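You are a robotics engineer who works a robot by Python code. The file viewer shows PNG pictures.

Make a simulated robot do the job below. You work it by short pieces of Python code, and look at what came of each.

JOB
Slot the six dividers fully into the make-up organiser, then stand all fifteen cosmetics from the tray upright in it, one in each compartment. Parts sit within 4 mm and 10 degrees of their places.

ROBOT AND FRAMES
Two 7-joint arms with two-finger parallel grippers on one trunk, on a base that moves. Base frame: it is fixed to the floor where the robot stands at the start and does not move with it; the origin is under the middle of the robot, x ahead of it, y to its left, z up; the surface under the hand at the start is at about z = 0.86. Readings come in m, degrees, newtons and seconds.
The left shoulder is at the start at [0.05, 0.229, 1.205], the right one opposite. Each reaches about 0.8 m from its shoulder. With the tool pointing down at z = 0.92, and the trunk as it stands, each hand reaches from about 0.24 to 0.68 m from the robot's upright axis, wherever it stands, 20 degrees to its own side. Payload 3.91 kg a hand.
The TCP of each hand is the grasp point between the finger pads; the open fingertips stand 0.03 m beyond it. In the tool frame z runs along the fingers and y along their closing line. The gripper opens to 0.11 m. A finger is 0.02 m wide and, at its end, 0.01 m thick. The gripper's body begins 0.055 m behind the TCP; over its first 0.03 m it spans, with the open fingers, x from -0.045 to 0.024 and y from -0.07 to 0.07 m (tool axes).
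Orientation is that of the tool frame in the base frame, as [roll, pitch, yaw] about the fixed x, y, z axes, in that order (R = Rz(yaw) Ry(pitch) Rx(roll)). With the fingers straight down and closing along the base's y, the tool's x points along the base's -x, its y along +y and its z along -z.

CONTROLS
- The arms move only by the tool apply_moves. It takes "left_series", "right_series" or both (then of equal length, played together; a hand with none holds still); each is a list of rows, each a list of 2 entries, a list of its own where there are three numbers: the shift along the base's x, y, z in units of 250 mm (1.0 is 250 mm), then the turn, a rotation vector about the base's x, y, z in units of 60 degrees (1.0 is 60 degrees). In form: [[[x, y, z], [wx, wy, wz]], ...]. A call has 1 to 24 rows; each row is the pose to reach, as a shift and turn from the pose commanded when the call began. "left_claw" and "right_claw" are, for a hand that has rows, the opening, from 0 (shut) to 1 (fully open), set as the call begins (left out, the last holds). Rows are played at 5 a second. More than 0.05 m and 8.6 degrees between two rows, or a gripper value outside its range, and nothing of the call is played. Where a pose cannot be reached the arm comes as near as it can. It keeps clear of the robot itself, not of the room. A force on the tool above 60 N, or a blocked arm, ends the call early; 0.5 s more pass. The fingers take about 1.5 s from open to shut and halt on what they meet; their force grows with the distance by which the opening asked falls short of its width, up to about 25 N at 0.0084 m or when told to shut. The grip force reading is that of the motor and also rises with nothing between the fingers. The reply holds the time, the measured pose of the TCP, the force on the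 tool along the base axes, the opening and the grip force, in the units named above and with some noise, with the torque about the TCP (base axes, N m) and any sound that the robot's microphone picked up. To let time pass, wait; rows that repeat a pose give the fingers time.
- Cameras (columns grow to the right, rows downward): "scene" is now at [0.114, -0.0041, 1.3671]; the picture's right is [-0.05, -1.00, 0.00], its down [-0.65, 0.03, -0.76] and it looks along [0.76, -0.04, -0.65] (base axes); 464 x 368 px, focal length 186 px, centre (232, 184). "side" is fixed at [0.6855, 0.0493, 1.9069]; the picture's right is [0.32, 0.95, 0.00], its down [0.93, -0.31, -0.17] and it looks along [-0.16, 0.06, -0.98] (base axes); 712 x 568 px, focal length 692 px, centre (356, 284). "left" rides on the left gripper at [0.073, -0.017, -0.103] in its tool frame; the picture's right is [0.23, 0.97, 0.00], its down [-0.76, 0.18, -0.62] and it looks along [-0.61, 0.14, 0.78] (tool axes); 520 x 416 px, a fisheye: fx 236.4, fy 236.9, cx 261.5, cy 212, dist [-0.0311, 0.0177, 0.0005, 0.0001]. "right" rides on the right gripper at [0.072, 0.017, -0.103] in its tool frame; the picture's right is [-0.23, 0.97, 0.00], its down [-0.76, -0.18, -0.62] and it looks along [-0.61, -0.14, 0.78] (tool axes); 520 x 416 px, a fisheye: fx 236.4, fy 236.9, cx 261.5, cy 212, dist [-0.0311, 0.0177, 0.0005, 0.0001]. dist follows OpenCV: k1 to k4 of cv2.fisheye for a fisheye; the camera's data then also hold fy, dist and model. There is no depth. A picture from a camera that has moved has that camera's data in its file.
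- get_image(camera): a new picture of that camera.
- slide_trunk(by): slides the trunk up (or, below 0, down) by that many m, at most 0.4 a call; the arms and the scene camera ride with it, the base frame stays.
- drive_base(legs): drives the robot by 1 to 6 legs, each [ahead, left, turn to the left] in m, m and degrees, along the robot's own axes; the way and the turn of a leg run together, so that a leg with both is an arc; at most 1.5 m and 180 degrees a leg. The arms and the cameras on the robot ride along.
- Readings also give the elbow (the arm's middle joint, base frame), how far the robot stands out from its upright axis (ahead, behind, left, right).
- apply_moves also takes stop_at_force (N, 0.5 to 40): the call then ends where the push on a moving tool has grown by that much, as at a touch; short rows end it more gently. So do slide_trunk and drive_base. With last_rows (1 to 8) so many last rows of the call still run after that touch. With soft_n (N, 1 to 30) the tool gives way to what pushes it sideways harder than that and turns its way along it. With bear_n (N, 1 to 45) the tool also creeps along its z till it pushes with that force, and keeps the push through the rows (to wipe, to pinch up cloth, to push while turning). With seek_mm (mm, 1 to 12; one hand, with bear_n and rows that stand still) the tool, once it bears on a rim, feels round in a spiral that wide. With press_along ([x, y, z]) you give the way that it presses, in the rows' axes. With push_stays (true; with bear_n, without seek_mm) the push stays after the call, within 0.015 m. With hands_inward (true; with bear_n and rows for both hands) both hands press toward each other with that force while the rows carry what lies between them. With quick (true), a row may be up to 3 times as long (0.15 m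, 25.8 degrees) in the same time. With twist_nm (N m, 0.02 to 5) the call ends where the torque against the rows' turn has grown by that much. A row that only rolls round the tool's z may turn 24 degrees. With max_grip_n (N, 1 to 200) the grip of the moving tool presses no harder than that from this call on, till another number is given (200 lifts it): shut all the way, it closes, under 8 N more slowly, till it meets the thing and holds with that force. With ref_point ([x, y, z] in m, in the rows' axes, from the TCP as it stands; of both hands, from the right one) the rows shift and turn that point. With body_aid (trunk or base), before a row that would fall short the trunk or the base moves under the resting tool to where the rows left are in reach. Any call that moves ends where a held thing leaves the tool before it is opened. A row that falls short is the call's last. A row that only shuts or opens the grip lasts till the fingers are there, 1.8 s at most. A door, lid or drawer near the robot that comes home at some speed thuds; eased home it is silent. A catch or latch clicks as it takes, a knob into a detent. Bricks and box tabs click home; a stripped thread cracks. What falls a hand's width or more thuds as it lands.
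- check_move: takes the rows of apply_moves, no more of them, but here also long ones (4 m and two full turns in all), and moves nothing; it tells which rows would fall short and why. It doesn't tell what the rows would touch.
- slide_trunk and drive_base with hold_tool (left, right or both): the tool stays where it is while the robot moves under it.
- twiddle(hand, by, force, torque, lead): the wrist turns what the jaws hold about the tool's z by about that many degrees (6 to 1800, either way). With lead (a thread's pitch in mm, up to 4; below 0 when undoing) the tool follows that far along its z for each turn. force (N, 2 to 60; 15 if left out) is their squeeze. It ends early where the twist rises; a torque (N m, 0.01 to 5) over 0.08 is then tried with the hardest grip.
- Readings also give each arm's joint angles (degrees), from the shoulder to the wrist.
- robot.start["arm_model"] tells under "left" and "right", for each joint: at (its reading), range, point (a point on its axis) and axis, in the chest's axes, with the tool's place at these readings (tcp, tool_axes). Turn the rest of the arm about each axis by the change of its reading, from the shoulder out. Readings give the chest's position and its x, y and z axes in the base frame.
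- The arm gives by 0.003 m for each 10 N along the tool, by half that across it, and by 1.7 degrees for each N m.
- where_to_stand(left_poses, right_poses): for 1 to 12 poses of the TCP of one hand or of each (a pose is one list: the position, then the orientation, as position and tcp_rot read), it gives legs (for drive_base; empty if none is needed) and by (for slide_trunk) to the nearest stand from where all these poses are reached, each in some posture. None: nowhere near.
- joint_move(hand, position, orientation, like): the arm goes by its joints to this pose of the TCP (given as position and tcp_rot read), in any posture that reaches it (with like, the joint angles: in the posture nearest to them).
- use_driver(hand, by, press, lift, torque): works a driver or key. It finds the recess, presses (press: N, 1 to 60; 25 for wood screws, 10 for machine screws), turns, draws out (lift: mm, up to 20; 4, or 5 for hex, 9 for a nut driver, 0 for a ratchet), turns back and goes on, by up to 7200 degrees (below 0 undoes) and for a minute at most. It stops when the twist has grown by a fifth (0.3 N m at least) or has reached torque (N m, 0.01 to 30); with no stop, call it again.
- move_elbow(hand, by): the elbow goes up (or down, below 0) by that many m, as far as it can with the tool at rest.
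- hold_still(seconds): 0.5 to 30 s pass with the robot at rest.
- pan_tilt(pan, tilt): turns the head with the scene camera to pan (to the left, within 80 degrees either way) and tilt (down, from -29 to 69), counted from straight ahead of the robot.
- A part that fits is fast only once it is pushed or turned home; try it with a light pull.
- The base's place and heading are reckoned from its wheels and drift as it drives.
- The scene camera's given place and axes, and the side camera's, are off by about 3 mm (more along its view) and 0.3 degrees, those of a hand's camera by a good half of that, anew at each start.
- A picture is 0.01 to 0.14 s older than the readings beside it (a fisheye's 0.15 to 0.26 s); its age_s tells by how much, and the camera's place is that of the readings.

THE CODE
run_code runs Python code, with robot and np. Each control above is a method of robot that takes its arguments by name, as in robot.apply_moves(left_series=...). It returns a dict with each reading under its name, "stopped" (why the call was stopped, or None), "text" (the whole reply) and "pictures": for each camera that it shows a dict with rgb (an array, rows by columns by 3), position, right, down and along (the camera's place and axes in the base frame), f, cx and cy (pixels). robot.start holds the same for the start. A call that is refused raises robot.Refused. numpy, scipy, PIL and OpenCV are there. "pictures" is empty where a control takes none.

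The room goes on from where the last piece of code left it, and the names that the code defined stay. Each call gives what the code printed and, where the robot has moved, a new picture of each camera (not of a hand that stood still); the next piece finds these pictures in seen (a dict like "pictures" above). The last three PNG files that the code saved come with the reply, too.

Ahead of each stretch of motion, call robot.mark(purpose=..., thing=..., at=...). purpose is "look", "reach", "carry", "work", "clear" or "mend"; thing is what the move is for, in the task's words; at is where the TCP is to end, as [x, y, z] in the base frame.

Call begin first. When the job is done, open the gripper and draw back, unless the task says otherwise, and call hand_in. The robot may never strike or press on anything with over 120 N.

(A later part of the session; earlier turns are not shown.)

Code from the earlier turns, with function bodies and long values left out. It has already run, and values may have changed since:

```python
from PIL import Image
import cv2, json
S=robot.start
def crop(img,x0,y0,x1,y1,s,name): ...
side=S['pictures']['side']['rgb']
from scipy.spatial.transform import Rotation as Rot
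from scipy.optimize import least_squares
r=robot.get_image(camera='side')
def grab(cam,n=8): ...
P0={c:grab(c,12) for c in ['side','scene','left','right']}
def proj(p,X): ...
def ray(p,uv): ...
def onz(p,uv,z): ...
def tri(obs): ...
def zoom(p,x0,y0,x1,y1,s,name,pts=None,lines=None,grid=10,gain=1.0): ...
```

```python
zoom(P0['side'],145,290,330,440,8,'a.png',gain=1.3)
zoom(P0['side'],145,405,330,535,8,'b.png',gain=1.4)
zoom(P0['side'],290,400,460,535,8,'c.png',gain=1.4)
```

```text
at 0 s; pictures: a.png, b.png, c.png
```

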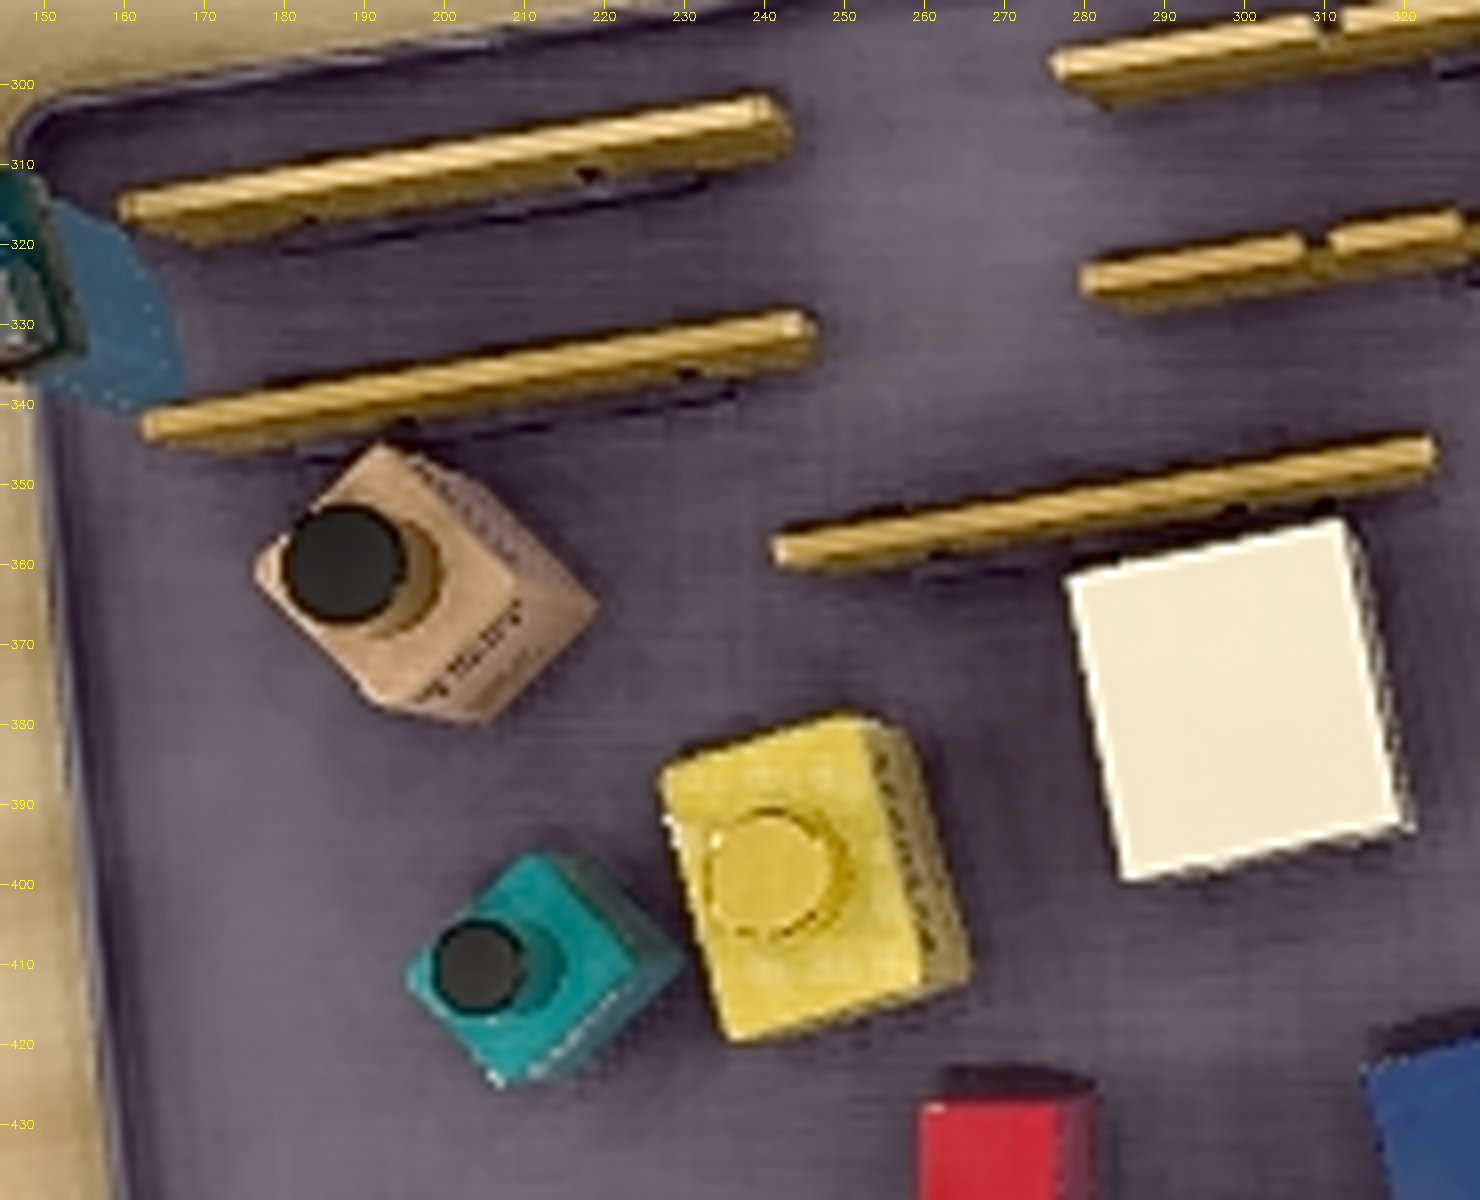

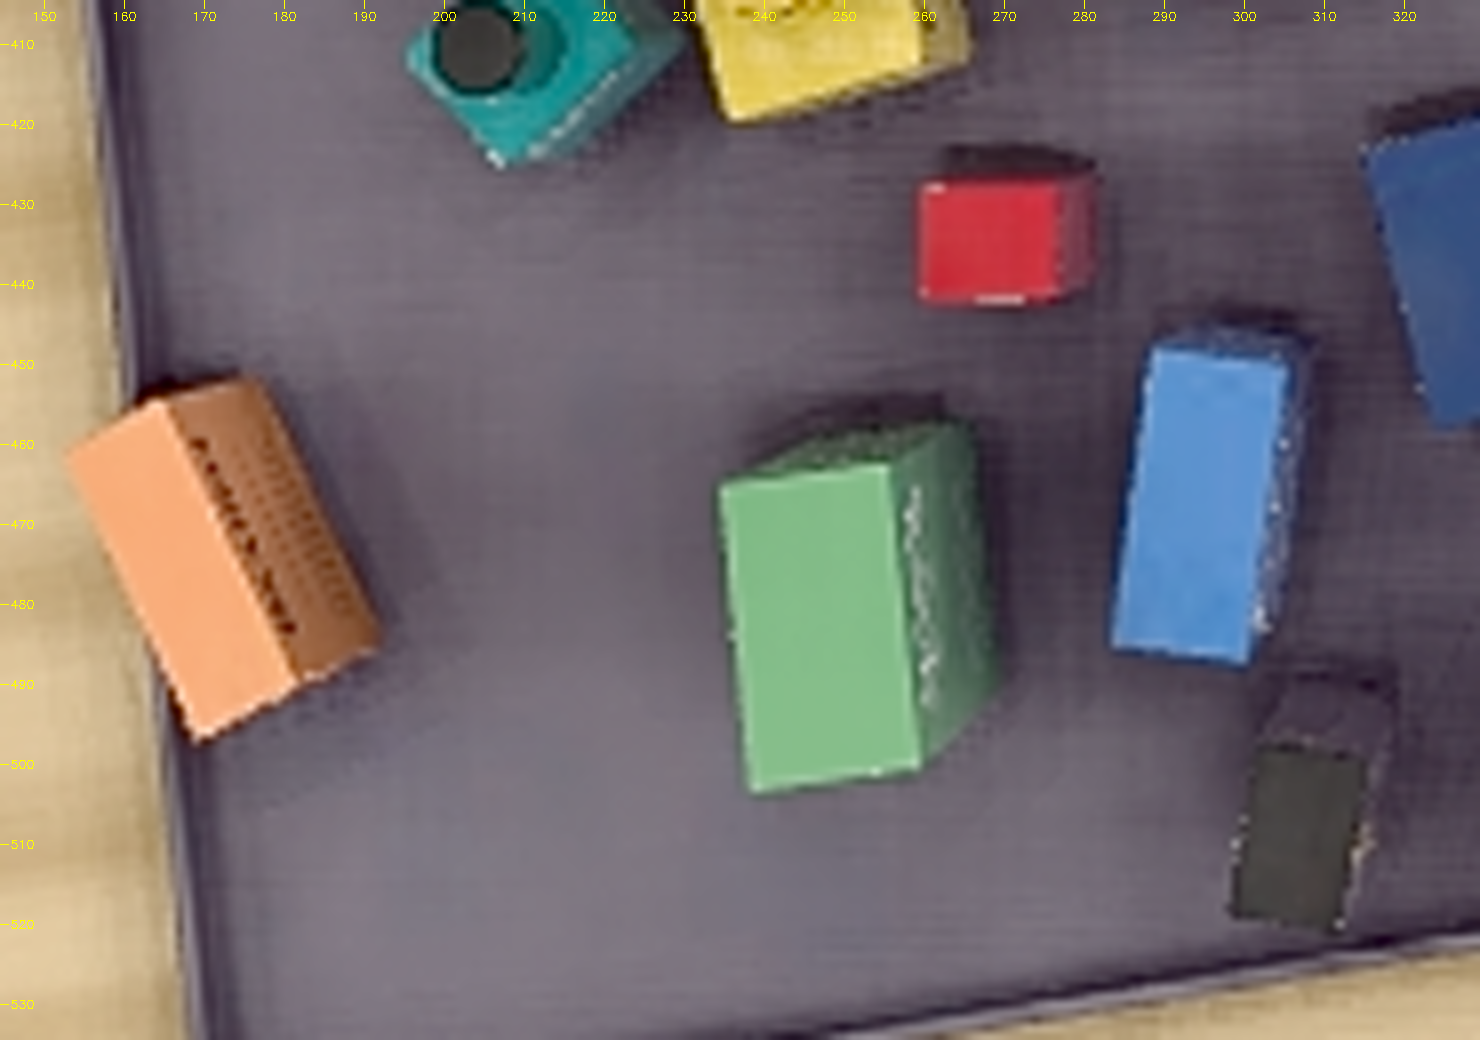

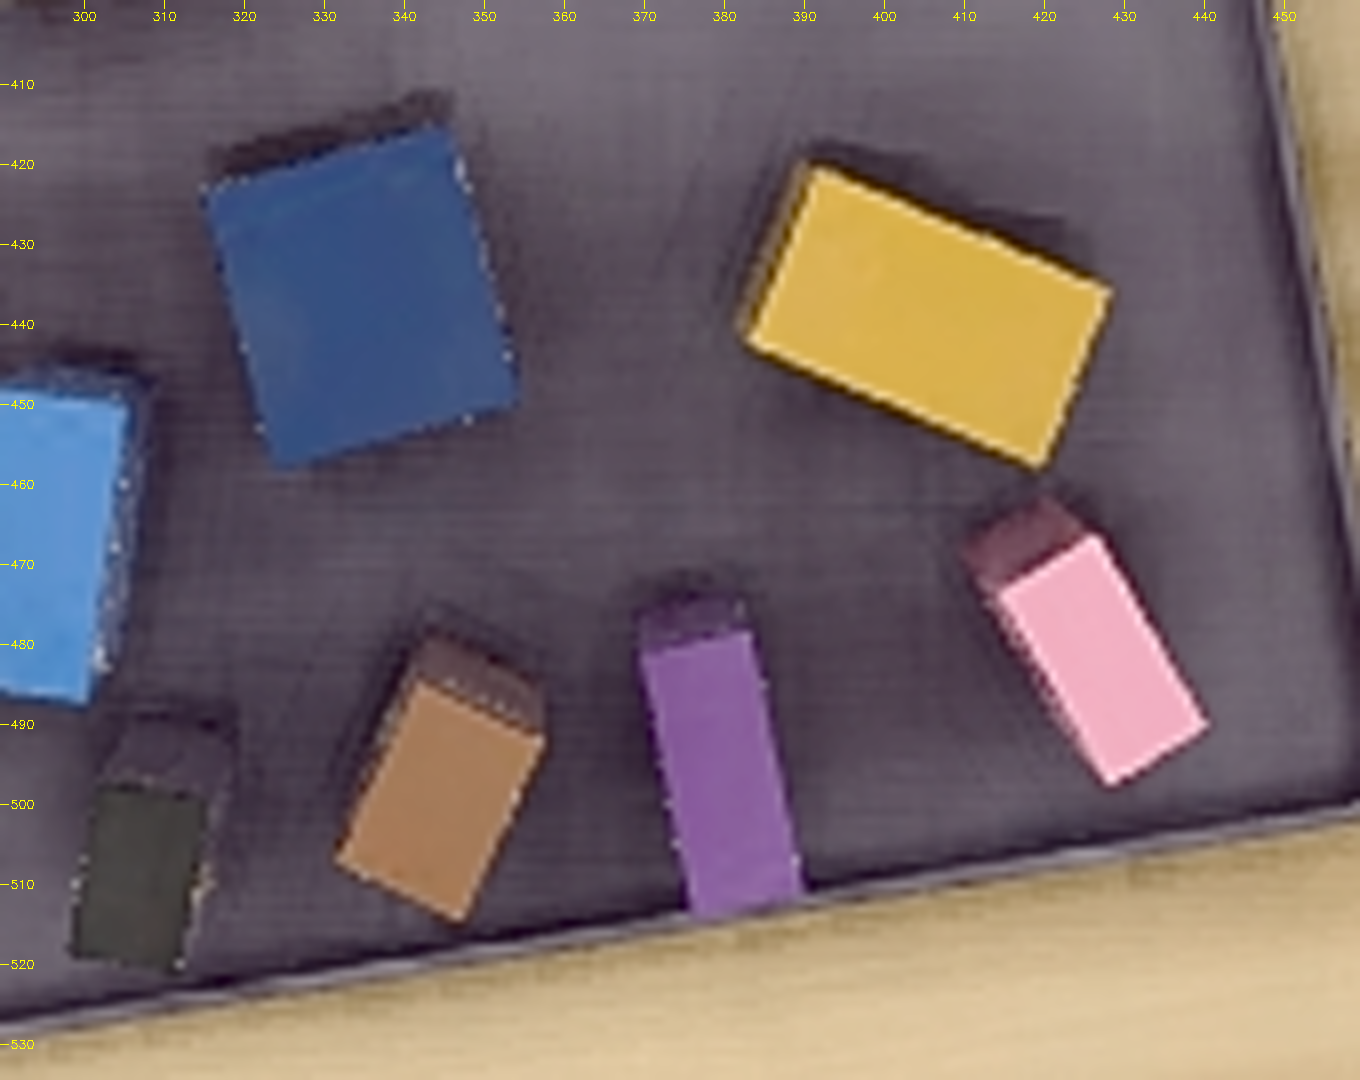

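```python
def Z(x0,y0,s): return lambda X,Y:np.array([X/s+x0-.5,Y/s+y0-.5])
sA=Z(450,250,8); sB=Z(265,260,9); sC=Z(145,290,8); sD=Z(145,405,8); sE=Z(290,400,8)
cA=Z(80,165,14); cB=Z(155,140,11); lA=Z(50,70,5); rA=Z(235,30,5)
F={
'o_nr':dict(side=sA(120,278),scene=cA(965,497),left=lA(1045,553),right=rA(1300,398)),
'o_nl':dict(side=sA(1330,88),scene=cA(95,422)),
'o_fl':dict(side=sA(1490,778),scene=cA(420,122),left=lA(1370,912)),
'o_fr':dict(side=sA(250,985),scene=cA(1172,172),left=lA(935,795),right=rA(1220,682)),
'L1r':dict(side=sB(105,343),scene=cB(803,810),left=lA(362,267)),
'L1l':dict(side=sB(1420,146),scene=cB(88,757),left=lA(916,441),right=rA(1226,311)),
'L1a':dict(side=sB(413,298),scene=cB(631,798),left=lA(480,301),right=rA(888,216)),
'L1b':dict(side=sB(622,267),scene=cB(520,789),left=lA(563,326),right=rA(972,235)),
'L1c':dict(side=sB(982,211),scene=cB(316,773),left=lA(719,375),right=rA(1099,271)),
'L1d':dict(side=sB(1160,185),scene=cB(226,767),left=lA(799,402),right=rA(1152,287)),
'L2r':dict(side=sB(137,585),scene=cB(820,713),left=lA(348,362),right=rA(738,318)),
'L2l':dict(side=sB(1462,385),scene=cB(140,665),left=lA(878,533),right=rA(1203,411)),
'L2a':dict(side=sB(400,545),scene=cB(684,703),left=lA(449,393),right=rA(853,334)),
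'L2b':dict(side=sB(577,518),scene=cB(585,695),left=lA(517,415),right=rA(926,347)),
'L2c':dict(side=sB(944,462),scene=cB(401,680),left=lA(662,461),right=rA(1054,375)),
'L2d':dict(side=sB(1149,431),scene=cB(298,672),left=lA(748,490),right=rA(1119,390)),
'S1r':dict(side=sC(120,209),scene=cB(1405,875),left=lA(46,183),right=rA(149,154)),
'S1l':dict(side=sC(772,107),scene=cB(982,832),left=lA(252,236),right=rA(588,167)),
'S2r':dict(side=sC(142,427),scene=cB(1395,768),left=lA(45,272),right=rA(157,293)),
'S2l':dict(side=sC(803,323),scene=cB(990,732),left=lA(246,330),right=rA(582,300)),
'S3r':dict(side=sC(772,551),scene=cB(1033,640),left=lA(222,412),right=rA(540,428)),
'S3l':dict(side=sC(1437,449),scene=cB(657,610),right=rA(876,458)),
'S4r':dict(side=sB(717,747),scene=cB(567,600),left=lA(610,541),right=rA(940,467)),
'S4l':dict(side=sB(1453,633),scene=cB(218,575),left=lA(825,609),right=rA(1165,503)),
'cr1':dict(side=sC(1066,578),scene=cB(869,551),right=rA(722,502),left=lA(303,498)),
'cr2':dict(side=sC(1341,519),scene=cB(715,549),right=rA(856,503)),
'cr3':dict(side=sC(1402,819),scene=cB(727,440),right=rA(832,660)),
'cr4':dict(side=sC(1123,882),scene=cB(878,441),right=rA(704,663),left=lA(303,612)),
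'w1':dict(side=sB(960,791),scene=cB(447,425),right=rA(1096,587),left=lA(568,659)),
'w2':dict(side=sB(1230,911),scene=cB(361,378),right=rA(1146,657),left=lA(652,736)),
'w4':dict(side=sB(873,988),scene=cB(523,381),right=rA(1042,657),left=lA(518,703)),
'or1':dict(side=sD(66,457),right=rA(107,828)),
'or2':dict(side=sD(163,400),right=rA(166,812)),
'or3':dict(side=sD(299,684),right=rA(220,933)),
'or4':dict(side=sD(197,742),right=rA(168,953)),
'g1':dict(side=sD(720,487),right=rA(497,945),scene=cB(1108,222)),
'g2':dict(side=sD(886,462),right=rA(577,945),scene=cB(1033,220)),
'gold2':dict(side=sE(1113,290),right=rA(1052,862)),
'gold3':dict(side=sE(1042,470),right=rA(1004,915),scene=cB(465,222)),
'gold4':dict(side=sE(745,340),right=rA(943,878),scene=cB(562,268)),
}
def adj(p,d,off=0.0):
    q=dict(p); R=Rot.from_rotvec(d[3:6]).as_matrix()
    q['position']=p['position']+d[:3]
    for k in ('right','down','along'): q[k]=R@p[k]
    q['cx']=p['cx']-off; q['cy']=p['cy']-off
    return q
cams=['side','scene','left','right']
def BA(offs):
    names=list(F)
    X0=np.array([tri([(P0[c],uv) for c,uv in F[n].items()])[0] for n in names])
    def res(v):
        o=[]
        C={c:adj(P0[c],v[6*i:6*i+6],offs[c]) for i,c in enumerate(cams)}
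        X=v[24:].reshape(-1,3)
        for n,x in zip(names,X):
            for c,uv in F[n].items(): o+=list((proj(C[c],x)[0]-uv)/0.4)
        for i,c in enumerate(cams):
            k=1 if i<2 else .55
            o+=list(v[6*i:6*i+3]/(0.003*k))+list(v[6*i+3:6*i+6]/np.radians(.3*k))
        return np.array(o)
    s=least_squares(res,np.r_[np.zeros(24),X0.ravel()],loss='soft_l1',x_scale=1e-3)
    return s,names
for offs in [dict(side=0,scene=0,left=0,right=0),dict(side=.5,scene=.5,left=.5,right=.5)]:
    s,names=BA(offs); print(s.cost)
    for i,c in enumerate(cams): print(c,np.round(s.x[6*i:6*i+3]*1000,1),np.round(np.degrees(s.x[6*i+3:6*i+6]),2))
C0={c:adj(P0[c],s.x[6*i:6*i+6],.5) for i,c in enumerate(cams)}
X=dict(zip(names,s.x[24:].reshape(-1,3)))
for n in names: print(n,np.round(X[n],4),{c:np.round(proj(C0[c],X[n])[0]-uv,1).tolist() for c,uv in F[n].items()})
```

```text
96.72863959701272
side [-1.1  0.6 -0.7] [ 0.07  0.05 -0.02]
scene [-1.5 -0.4 -0.6] [ 0.04  0.35 -0.14]
left [-0.6 -0.1  1.4] [ 0.06 -0.03 -0.02]
right [ 2.2  0.  -0.8] [-0.23 -0.02 -0.02]
96.77949663925912
side [-1.4  0.5 -0.2] [0.09 0.04 0.03]
scene [-1.1  0.6 -0.5] [ 0.11  0.19 -0.07]
left [-0.7 -0.4  1.5] [ 0.04 -0.01 -0.05]
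right [ 2.3  0.  -1.1] [-0.28 -0.01 -0.01]
o_nr [0.5698 0.2572 0.912 ] {'side': [0.0, 0.1], 'scene': [-0.1, 0.5], 'left': [-0.1, -0.0], 'right': [0.2, 0.1]}
o_nl [0.6072 0.4791 0.9148] {'side': [0.1, -0.1], 'scene': [0.5, -0.0]}
o_fl [0.734  0.4611 0.9062] {'side': [-0.3, 0.2], 'scene': [-0.2, 1.0], 'left': [1.3, 0.7]}
o_fr [0.6969 0.236  0.9122] {'side': [0.5, -0.5], 'scene': [0.0, 0.2], 'left': [-1.1, 0.2], 'right': [-0.9, 0.1]}
L1r [ 0.5007 -0.0094  0.9103] {'side': [-0.0, -0.1], 'scene': [0.0, 0.3], 'left': [-0.0, 0.2]}
L1l [0.5374 0.2039 0.9083] {'side': [0.1, -0.2], 'scene': [-0.2, -0.5], 'left': [-0.1, 0.0], 'right': [-0.5, -0.0]}
L1a [0.5094 0.0401 0.9091] {'side': [-0.0, -0.0], 'scene': [0.1, 0.2], 'left': [0.0, 0.1], 'right': [0.1, 0.0]}
L1b [0.5151 0.0736 0.9092] {'side': [-0.3, -0.1], 'scene': [-0.2, 0.0], 'left': [0.2, 0.1], 'right': [-0.1, 0.1]}
L1c [0.5251 0.1324 0.9091] {'side': [0.0, -0.1], 'scene': [0.4, -0.2], 'left': [0.1, 0.2], 'right': [-0.1, -0.2]}
L1d [0.5302 0.1613 0.9083] {'side': [0.1, -0.0], 'scene': [-0.1, -0.3], 'left': [-0.0, -0.1], 'right': [-0.1, 0.0]}
L2r [ 0.5399 -0.0167  0.9099] {'side': [-0.2, 0.1], 'scene': [0.2, 0.0], 'left': [0.4, 0.3], 'right': [0.1, -0.2]}
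L2l [0.5768 0.1968 0.9083] {'side': [-0.1, -0.1], 'scene': [-0.2, -0.8], 'left': [0.1, -0.0], 'right': [-0.2, 0.0]}
L2a [0.5474 0.0258 0.9084] {'side': [0.1, 0.2], 'scene': [-0.1, 0.1], 'left': [-0.4, -0.2], 'right': [0.1, -0.1]}
L2b [0.5524 0.0548 0.9088] {'side': [0.5, 0.1], 'scene': [0.3, 0.0], 'left': [-0.4, -0.2], 'right': [0.1, -0.1]}
L2c [0.5625 0.1133 0.9086] {'side': [0.1, 0.2], 'scene': [-0.1, -0.1], 'left': [-0.2, -0.1], 'right': [0.1, -0.3]}
L2d [0.5682 0.1465 0.9091] {'side': [0.2, 0.1], 'scene': [-0.3, -0.3], 'left': [-0.3, -0.1], 'right': [-0.1, -0.2]}
S1r [ 0.4718 -0.1783  0.9068] {'side': [0.1, 0.2], 'scene': [0.1, 0.2], 'left': [-0.5, -0.5], 'right': [0.1, 0.1]}
S1l [ 0.4918 -0.0603  0.9099] {'side': [-0.0, -0.0], 'scene': [-0.0, -0.1], 'left': [0.1, 0.2], 'right': [-0.1, -0.1]}
S2r [ 0.5113 -0.1853  0.9071] {'side': [0.1, 0.1], 'scene': [-0.0, 0.1], 'left': [-0.6, -0.5], 'right': [0.1, 0.1]}
S2l [ 0.5311 -0.0667  0.909 ] {'side': [-0.2, -0.0], 'scene': [-0.0, -0.1], 'left': [0.3, 0.2], 'right': [-0.0, -0.1]}
S3r [ 0.5687 -0.084   0.9094] {'side': [-0.2, -0.1], 'scene': [-0.1, -0.0], 'left': [0.3, 0.2], 'right': [-0.0, -0.0]}
S3l [0.5895 0.035  0.9087] {'side': [-0.0, 0.1], 'scene': [-0.1, -0.1], 'right': [0.0, -0.1]}
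S4r [0.5949 0.064  0.9079] {'side': [0.2, 0.5], 'scene': [-0.1, 0.2], 'left': [-14.3, -5.2], 'right': [0.4, -0.0]}
S4l [0.6143 0.1816 0.9082] {'side': [-0.3, -0.0], 'scene': [-0.8, -0.1], 'left': [0.2, -0.1], 'right': [-0.1, 0.2]}
cr1 [ 0.5918 -0.0335  0.928 ] {'side': [-0.0, -0.1], 'scene': [-0.0, 0.1], 'right': [-0.1, -0.0], 'left': [0.1, 0.3]}
cr2 [0.5972 0.0156 0.9271] {'side': [0.0, -0.2], 'scene': [-0.1, -0.1], 'right': [-0.2, 0.1]}
cr3 [0.6508 0.0096 0.9286] {'side': [0.1, 0.1], 'scene': [0.4, -0.2], 'right': [0.1, -0.2]}
cr4 [ 0.6453 -0.0399  0.9298] {'side': [-0.2, -0.1], 'scene': [0.1, -0.1], 'right': [0.0, 0.4], 'left': [0.5, -0.2]}
w1 [0.6171 0.0958 0.9622] {'side': [-0.1, 0.0], 'scene': [0.5, 0.6], 'right': [0.3, 0.1], 'left': [0.2, 0.0]}
w2 [0.6468 0.1285 0.9613] {'side': [-0.3, -0.2], 'scene': [-0.1, 0.1], 'right': [-0.1, 0.2], 'left': [0.6, 0.2]}
w4 [0.6409 0.0744 0.963 ] {'side': [0.2, -0.2], 'scene': [0.3, -0.0], 'right': [-0.1, 0.7], 'left': [-0.1, -0.4]}
or1 [ 0.6677 -0.2371  0.9283] {'side': [0.0, -0.0], 'right': [-0.0, 0.0]}
or2 [ 0.6639 -0.2175  0.9316] {'side': [0.2, -0.1], 'right': [-0.3, 0.1]}
or3 [ 0.7165 -0.2093  0.9303] {'side': [-0.1, 0.1], 'right': [0.2, -0.1]}
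or4 [ 0.7201 -0.228   0.9317] {'side': [-0.2, 0.1], 'right': [0.3, -0.1]}
g1 [ 0.7069 -0.1237  0.972 ] {'side': [0.2, -0.2], 'right': [-0.3, 0.5], 'scene': [0.1, 0.4]}
g2 [ 0.712  -0.0972  0.9723] {'side': [-0.1, 0.0], 'right': [0.0, -0.0], 'scene': [-0.1, -0.0]}
gold2 [0.7552 0.1329 0.9349] {'side': [-0.1, 0.2], 'right': [0.3, -0.2]}
gold3 [0.7793 0.1116 0.9348] {'side': [0.0, -0.1], 'right': [-0.3, 0.1], 'scene': [-0.4, -0.1]}
gold4 [0.7431 0.0702 0.9377] {'side': [-0.1, 0.3], 'right': [0.6, -2.2], 'scene': [0.2, -0.2]}
at 0 s; pictures: none, as the robot has not moved
```

```python
ZT=0.864
# top-face corners in side; additional (camera, pixel) top corners
sF=Z(130,245,4)
T={
'found':([sC(383,443),sC(515,578),sC(378,710),sC(250,572)],[('scene',cB(1245,650)),('scene',cB(1318,615)),('scene',cB(1165,590)),('right',rA(437,463)),('right',rA(340,528))]),
'teal':([sC(537,852),sC(637,948),sC(503,1088),sC(404,980)],[('scene',cB(1135,495)),('right',rA(432,655)),('right',rA(345,700))]),
'yellow':([sC(660,770),sC(856,713),sC(925,985),sC(728,1043)],[('scene',cB(985,517)),('scene',cB(1108,517)),('scene',cB(983,420)),('right',rA(487,572)),('right',rA(495,715)),('left',lA(235,613)),('left',lA(158,507))]),
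'cream':([sC(1066,578),sC(1341,519),sC(1402,819),sC(1123,882)],[('scene',cB(869,551)),('scene',cB(715,549)),('scene',cB(727,440)),('scene',cB(878,441)),('right',rA(722,502)),('right',rA(856,503)),('right',rA(832,660)),('right',rA(704,663))]),
'white':([sB(960,791),sB(1230,911),sF(1048,542),sB(873,988)],[('scene',cB(447,425)),('scene',cB(361,378)),('scene',cB(523,381)),('right',rA(1096,587)),('right',rA(1146,657)),('right',rA(1094,723)),('right',rA(1042,657)),('left',lA(568,659)),('left',lA(652,736)),('left',lA(604,776)),('left',lA(518,703))]),
'red':([sD(920,181),sD(1058,181),sD(1058,302),sD(920,302)],[('scene',cB(935,372)),('scene',cB(1000,378)),('right',rA(565,820)),('right',rA(632,826)),('left',lA(224,660))]),
'navy':([sE(210,212),sE(450,143),sE(521,400),sE(279,470)],[('scene',cB(662,360)),('scene',cB(785,360)),('scene',cB(790,280))]),
'gold':([sE(812,163),sE(1113,290),sE(1042,470),sE(745,340)],[('right',rA(1052,862)),('right',rA(1004,915)),('scene',cB(465,222)),('scene',cB(562,268)),('scene',cB(500,300)),('scene',cB(400,250))]),
'orange':([sD(66,457),sD(163,400),sD(299,684),sD(197,742)],[('right',rA(107,828)),('right',rA(166,812)),('right',rA(220,933)),('right',rA(168,953)),('scene',cB(1443,388)),('scene',cB(1385,392))]),
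'green':([sD(720,487),sD(886,462),sD(921,768),sD(750,795)],[('right',rA(497,945)),('right',rA(577,945)),('scene',cB(1108,222)),('scene',cB(1033,220)),('scene',cB(1037,152)),('scene',cB(1113,152))]),
'blue':([sD(1151,346),sD(1287,363),sD(1248,665),sD(1112,648)],[('scene',cB(845,283)),('scene',cB(905,290)),('scene',cB(948,220)),('right',rA(668,885)),('right',rA(617,975))]),
'black':([sE(100,780),sE(208,796),sE(178,974),sE(68,957)],[('scene',cB(850,143)),('scene',cB(923,112))]),
'brown':([sE(422,680),sE(546,737),sE(461,924),sE(335,862)],[('scene',cB(705,155)),('scene',cB(757,165)),('scene',cB(803,122)),('scene',cB(760,110))]),
'purple':([sE(642,656),sE(750,630),sE(806,893),sE(695,920)],[('scene',cB(610,187)),('scene',cB(660,187)),('scene',cB(670,133)),('scene',cB(622,133))]),
'pink':([sE(997,592),sE(1099,533),sE(1212,727),sE(1110,787)],[('scene',cB(448,163)),('scene',cB(495,163)),('scene',cB(440,120))]),
}
def corners(b,z=None):
    x,y,a,l,w,h=b
    e1=np.array([np.cos(a),np.sin(a),0]);e2=np.array([-np.sin(a),np.cos(a),0])
    c=np.array([x,y,h if z is None else z])
    return np.array([c+s1*l/2*e1+s2*w/2*e2 for s1,s2 in [(-1,-1),(-1,1),(1,1),(1,-1)]])
B={}
for n,(sc,oth) in T.items():
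    best=None
    for z0 in (0.92,0.945,0.97):
        Pp=np.array([onz(C0['side'],uv,z0) for uv in sc])
        c=Pp.mean(0); e=Pp[3]-Pp[0]+Pp[2]-Pp[1]
        b0=[c[0],c[1],np.arctan2(e[1],e[0]),np.linalg.norm(e)/2,np.linalg.norm(Pp[1]-Pp[0]),z0]
        def res(b):
            K=corners(b); o=list((proj(C0['side'],K)-np.array(sc)).ravel()*2)
            for c,uv in oth:
                d=proj(C0[c],K)-uv; o+=list(d[np.argmin((d**2).sum(1))])
            return np.array(o)
        s=least_squares(res,b0,x_scale=[1e-3,1e-3,.02,1e-3,1e-3,1e-3],loss='soft_l1')
        if best is None or s.cost<best.cost: best=s
    B[n]=best.x; b=best.x
    print(f"{n:7s} xy {b[0]:.4f} {b[1]:.4f} yaw {np.degrees(b[2]):6.1f} size {b[3]*1e3:.1f} x {b[4]*1e3:.1f} top {b[5]:.4f} cost {best.cost:.1f}")
def boxlines(p,b,z0=ZT):
    t=corners(b);u=corners(b,z0)
    L=[proj(p,np.r_[t,t[:1]]),(proj(p,np.r_[u,u[:1]]),(255,255,0))]
    for i in range(4): L.append(proj(p,[t[i],u[i]]))
    return L
for c,(x0,y0,x1,y1,s),nm in [('scene',(175,140,295,215,13),'a.png'),('right',(245,80,480,245,6),'b.png'),('side',(145,335,450,530,5),'c.png')]:
    zoom(C0[c],x0,y0,x1,y1,s,nm,lines=sum([boxlines(C0[c],b) for b in B.values()],[]),gain=1.3)
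```

```text
found   xy 0.5551 -0.1448 yaw  -63.5 size 31.8 x 33.6 top 0.9414 cost 2.7
teal    xy 0.6255 -0.1458 yaw  -63.3 size 32.2 x 25.4 top 0.9175 cost 3.1
yellow  xy 0.6266 -0.0936 yaw   -2.5 size 48.4 x 35.2 top 0.9328 cost 1.2
cream   xy 0.6214 -0.0121 yaw   -6.4 size 53.8 x 49.5 top 0.9282 cost 0.6
white   xy 0.6435 0.1015 yaw  -41.9 size 31.5 x 43.9 top 0.9623 cost 5.2
red     xy 0.6836 -0.0751 yaw  -18.0 size 20.3 x 23.7 top 0.9375 cost 2.1
navy    xy 0.7169 0.0103 yaw   -2.8 size 45.1 x 43.1 top 0.9295 cost 0.1
gold    xy 0.7489 0.1015 yaw  -41.3 size 32.2 x 55.2 top 0.9359 cost 1.3
orange  xy 0.6921 -0.2230 yaw    9.5 size 53.3 x 19.2 top 0.9301 cost 1.5
green   xy 0.7335 -0.1151 yaw  -10.6 size 48.9 x 27.6 top 0.9720 cost 0.8
blue    xy 0.7362 -0.0532 yaw  -25.1 size 49.5 x 23.1 top 0.9467 cost 5.2
black   xy 0.7905 -0.0519 yaw  -27.7 size 28.3 x 18.0 top 0.9640 cost 0.3
brown   xy 0.7956 -0.0016 yaw  -43.8 size 32.5 x 22.7 top 0.9581 cost 1.4
purple  xy 0.8085 0.0438 yaw   -6.5 size 43.5 x 18.9 top 0.9420 cost 0.4
pink    xy 0.8100 0.1100 yaw   11.4 size 36.3 x 19.6 top 0.9522 cost 0.3
at 0 s; pictures: a.png, b.png, c.png
```

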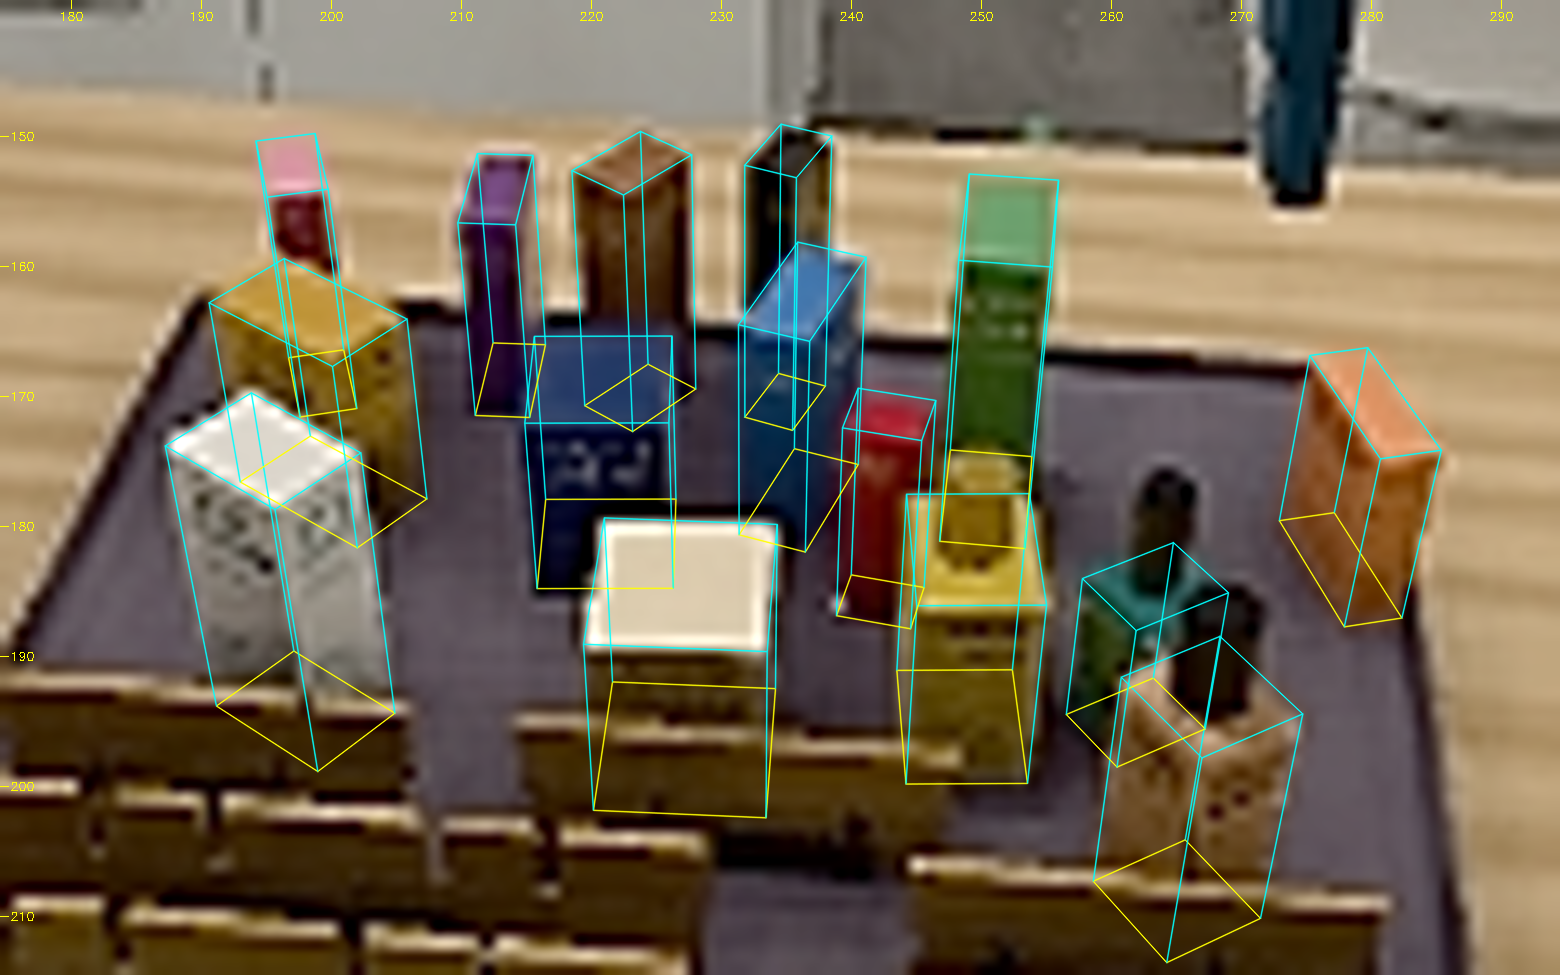

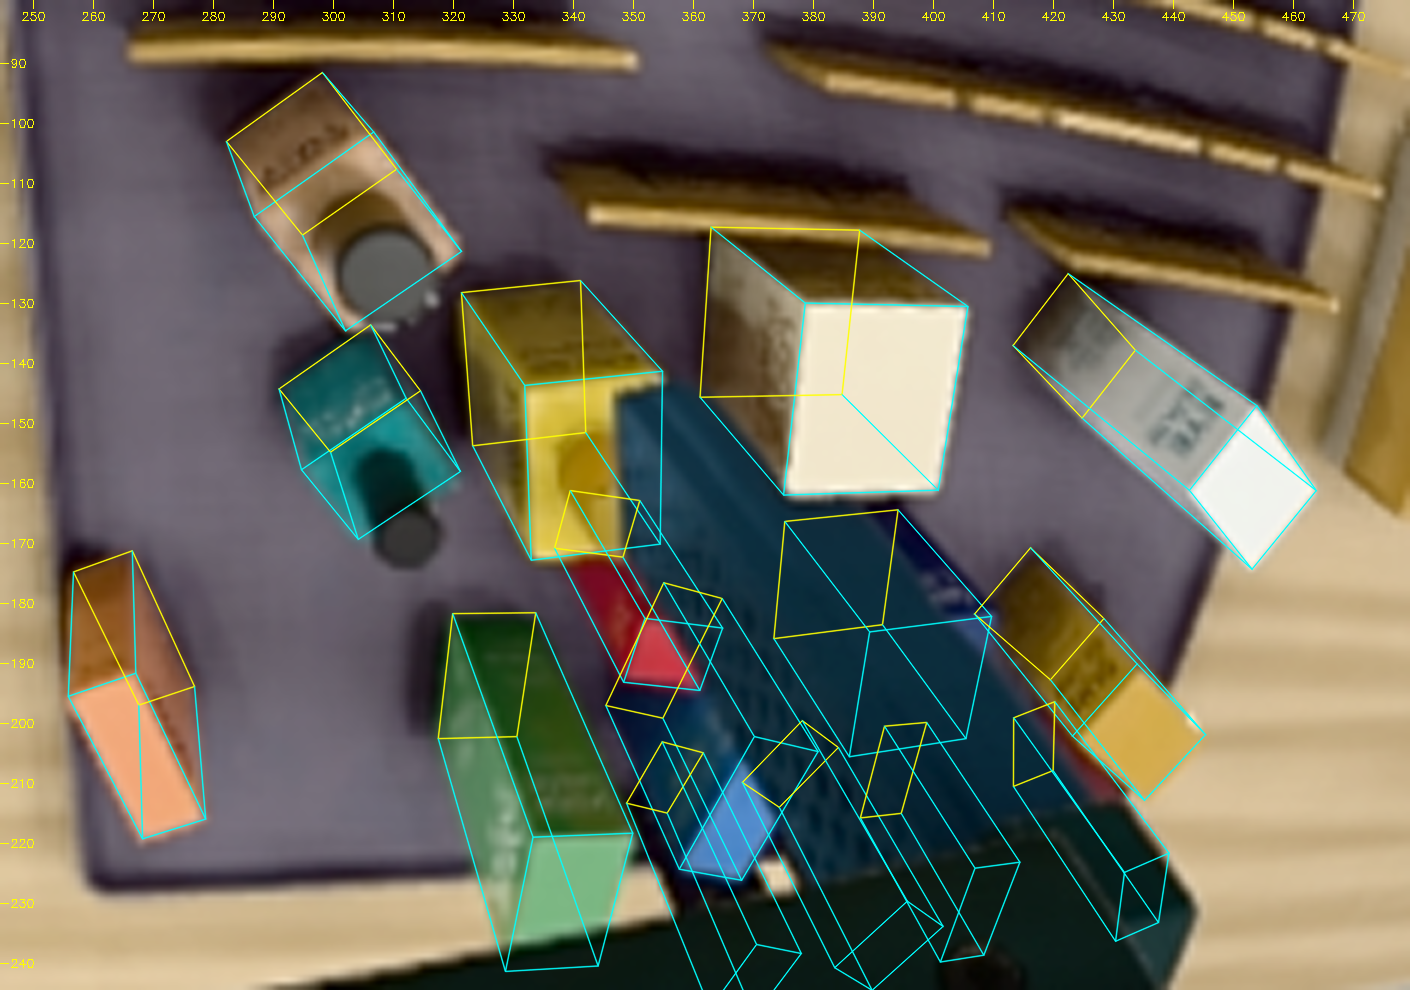

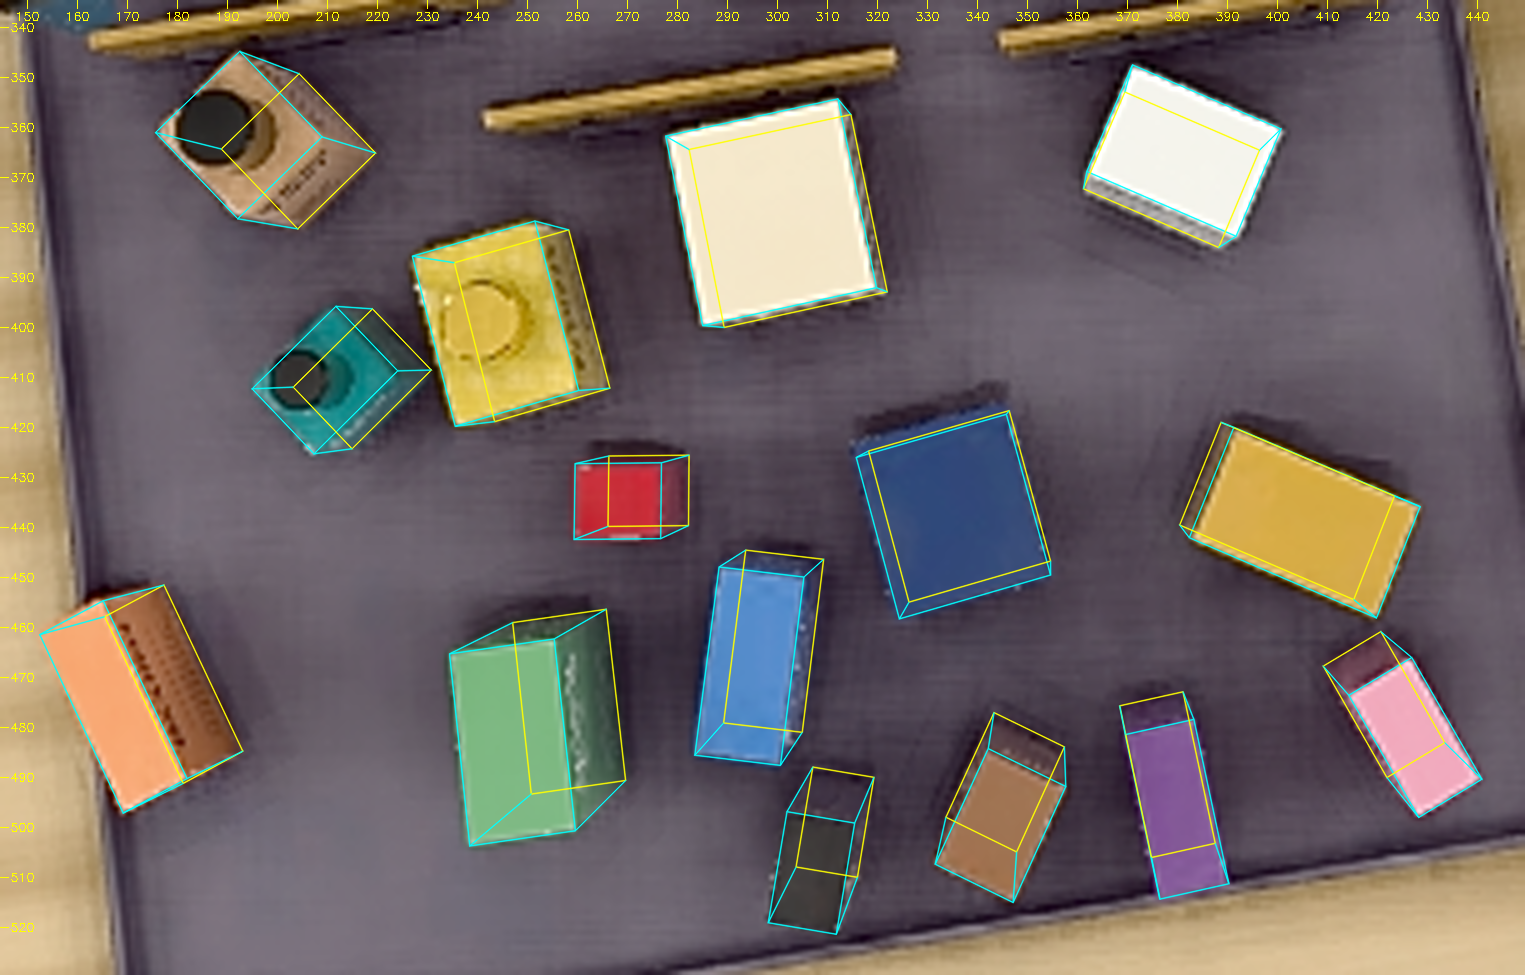

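```python
PHI=np.radians(-9.7)
EV=np.array([np.cos(PHI),np.sin(PHI),0]);EU=np.array([-np.sin(PHI),np.cos(PHI),0])
def uvz(P): P=np.array(P); return np.array([P@EU,P@EV,P[2]])
def xyz(u,v,z): return u*EU+v*EV+np.array([0,0,z])
for n in X:
    if n[0] in 'oLS' and n[:2]!='or': print(n,np.round(uvz(X[n]),4))
N={'S1':[(sC(310,220),cB(1298,932)),(sC(590,175),cB(1107,920))],'S2':[(sC(403,424),cB(1247,826)),(sC(687,374),cB(1070,812))],
'S3':[(sC(938,556),cB(943,698)),(sC(1238,510),cB(777,686))],'S4':[(sB(952,741),cB(455,668)),(sB(1282,688),cB(305,660))]}
for n,L in N.items():
    u0=uvz(X[n+'r'])[0];u1=uvz(X[n+'l'])[0]
    for a,b in L:
        Q,e=tri([(C0['side'],a),(C0['scene'],b)]); q=uvz(Q); print(n,'notch from centre',round(q[0]-(u0+u1)/2,4),np.round(q,4),'len',round(u1-u0,4))
print('organiser rim')
for nm,pts in dict(outer=[(120,278),(1330,88),(1490,778),(250,985)],inner=[(170,316),(1302,138),(1440,750),(289,928)],near=[(383,270),(537,248),(860,196),(1040,168)],far=[(508,905),(669,881),(990,829),(1180,798)],right=[(197,508),(255,805)],left=[(1348,325),(1415,622)]).items():
    print(nm,[np.round(uvz(onz(C0['side'],sA(*p),0.911))[:2],4).tolist() for p in pts])
print('floor corner',uvz(tri([(C0['side'],sA(1232,178)),(C0['scene'],cA(290,430))])[0]))
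print('floor corner fl',tri([(C0['side'],sA(1362,755)),(C0['scene'],cA(478,222))]))
print('base corner nr',tri([(C0['side'],sA(85,325)),(C0['scene'],cA(1000,672)),(C0['left'],lA(1048,490)),(C0['right'],rA(1225,358))]))
for n,o in dict(found=[('side',sC(345,565)),('right',rA(372,480)),('scene',cB(1255,512))],teal=[('side',sC(478,968)),('right',rA(388,697)),('scene',cB(1208,408))],yellow=[('side',sC(768,875)),('scene',cB(1050,398)),('left',lA(167,595))]).items():
    print(n,'cap top',tri([(C0[c],uv) for c,uv in o]),B[n][:2])
print('table edge',uvz(onz(C0['side'],(90,294),.86)),uvz(onz(C0['side'],(654,208),.86)))
print('tray corners',[np.round(uvz(onz(C0['side'],p,.87)),3) for p in [(146,303),(425,260),(466,501),(172,549)]])
for n,b in B.items(): print(n,np.round(uvz([b[0],b[1],b[5]]),4),round(np.degrees(b[2]-PHI),1))
zoom(P0['scene'],20,70,160,185,10,'a.png',gain=1.5)
zoom(P0['scene'],255,70,355,175,10,'b.png',gain=1.5)
zoom(P0['side'],60,0,540,250,3,'c.png',gain=1.5,grid=20)
```

```text
o_nr [0.3495 0.5183 0.912 ]
o_nl [0.5745 0.5178 0.9148]
o_fl [0.5782 0.6458 0.9062]
o_fr [0.35   0.6472 0.9122]
L1r [0.0751 0.4951 0.9103]
L1l [0.2915 0.4954 0.9083]
L1a [0.1254 0.4954 0.9091]
L1b [0.1593 0.4953 0.9092]
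L1c [0.219  0.4953 0.9091]
L1d [0.2484 0.4955 0.9083]
L2r [0.0745 0.535  0.9099]
L2l [0.2912 0.5354 0.9083]
L2a [0.1177 0.5352 0.9084]
L2b [0.1471 0.5352 0.9088]
L2c [0.2065 0.5354 0.9086]
L2d [0.2401 0.5353 0.9091]
S1r [-0.0963  0.4951  0.9068]
S1l [0.0235 0.4949 0.9099]
S2r [-0.0965  0.5352  0.9071]
S2l [0.0237 0.5348 0.909 ]
S3r [0.0131 0.5747 0.9094]
S3l [0.1338 0.5751 0.9087]
S4r [0.1633 0.5756 0.9079]
S4l [0.2825 0.5749 0.9082]
S1 notch from centre -0.0339 [-0.0703  0.497   0.875 ] len 0.1198
S1 notch from centre 0.0203 [-0.0161  0.4962  0.8735] len 0.1198
S2 notch from centre -0.021 [-0.0573  0.5375  0.8731] len 0.1202
S2 notch from centre 0.0332 [-0.0032  0.5363  0.8736] len 0.1202
S3 notch from centre -0.0338 [0.0396 0.5773 0.8769] len 0.1208
S3 notch from centre 0.0217 [0.0951 0.5774 0.8756] len 0.1208
S4 notch from centre -0.0197 [0.2032 0.5762 0.8724] len 0.1192
S4 notch from centre 0.0346 [0.2576 0.5762 0.8695] len 0.1192
organiser rim
outer [[0.3497, 0.5181], [0.5759, 0.5174], [0.5766, 0.6457], [0.3494, 0.6478]]
inner [[0.3574, 0.5264], [0.5688, 0.5257], [0.5689, 0.6394], [0.3582, 0.6389]]
near [[0.3974, 0.524], [0.426, 0.5243], [0.4864, 0.5239], [0.5201, 0.5238]]
far [[0.3977, 0.6409], [0.4271, 0.6411], [0.4859, 0.6409], [0.5208, 0.6407]]
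right [[0.3558, 0.5619], [0.3563, 0.6163]]
left [[0.5695, 0.561], [0.5695, 0.6161]]
floor corner [0.5526823  0.53370018 0.89865589]
floor corner fl (array([0.72381332, 0.45015246, 0.88199756]), [array([-0.3,  0.3]), array([-0.2,  0. ])])
base corner nr (array([0.56861748, 0.26048649, 0.85948003]), [array([ 0.8, -1.3]), array([ 0.7, -1.4]), array([ 1.2, -1.1]), array([-1.1, -0.5])])
found cap top (array([ 0.5554552 , -0.14423426,  0.97163689]), [array([-0.1,  0. ]), array([0.2, 0.1]), array([0., 0.])]) [ 0.55509422 -0.14482123]
teal cap top (array([ 0.62540282, -0.14560813,  0.95423917]), [array([-0.2,  0. ]), array([0.5, 0.4]), array([0.1, 0.2])]) [ 0.62554316 -0.14581713]
yellow cap top (array([ 0.62695203, -0.09332136,  0.9591424 ]), [array([0.2, 0.2]), array([-0.1,  0.2]), array([-0.4,  0.1])]) [ 0.62662383 -0.09361786]
table edge [-0.21024893  0.43729431  0.86      ] [0.67457271 0.43677623 0.86      ]
tray corners [array([-0.124,  0.466,  0.87 ]), array([0.304, 0.466, 0.87 ]), array([0.302, 0.824, 0.87 ]), array([-0.124,  0.825,  0.87 ])]
found [-0.0492  0.5716  0.9414] -53.8
teal [-0.0383  0.6412  0.9175] -53.6
yellow [0.0133 0.6334 0.9328] 7.2
cream [0.0928 0.6146 0.9282] 3.3
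white [0.2085 0.6172 0.9623] -32.2
red [0.0411 0.6865 0.9375] -8.3
navy [0.131  0.7049 0.9295] 6.9
gold [0.2262 0.7211 0.9359] -31.6
orange [-0.1032  0.7198  0.9301] 19.2
green [0.0102 0.7424 0.972 ] -0.9
blue [0.0716 0.7347 0.9467] -15.4
black [0.082 0.788 0.964] -18.0
brown [0.1325 0.7845 0.9581] -34.1
purple [0.1794 0.7896 0.942 ] 3.2
pink [0.2449 0.7799 0.9522] 21.1
at 0 s; pictures: a.png, b.png, c.png
```

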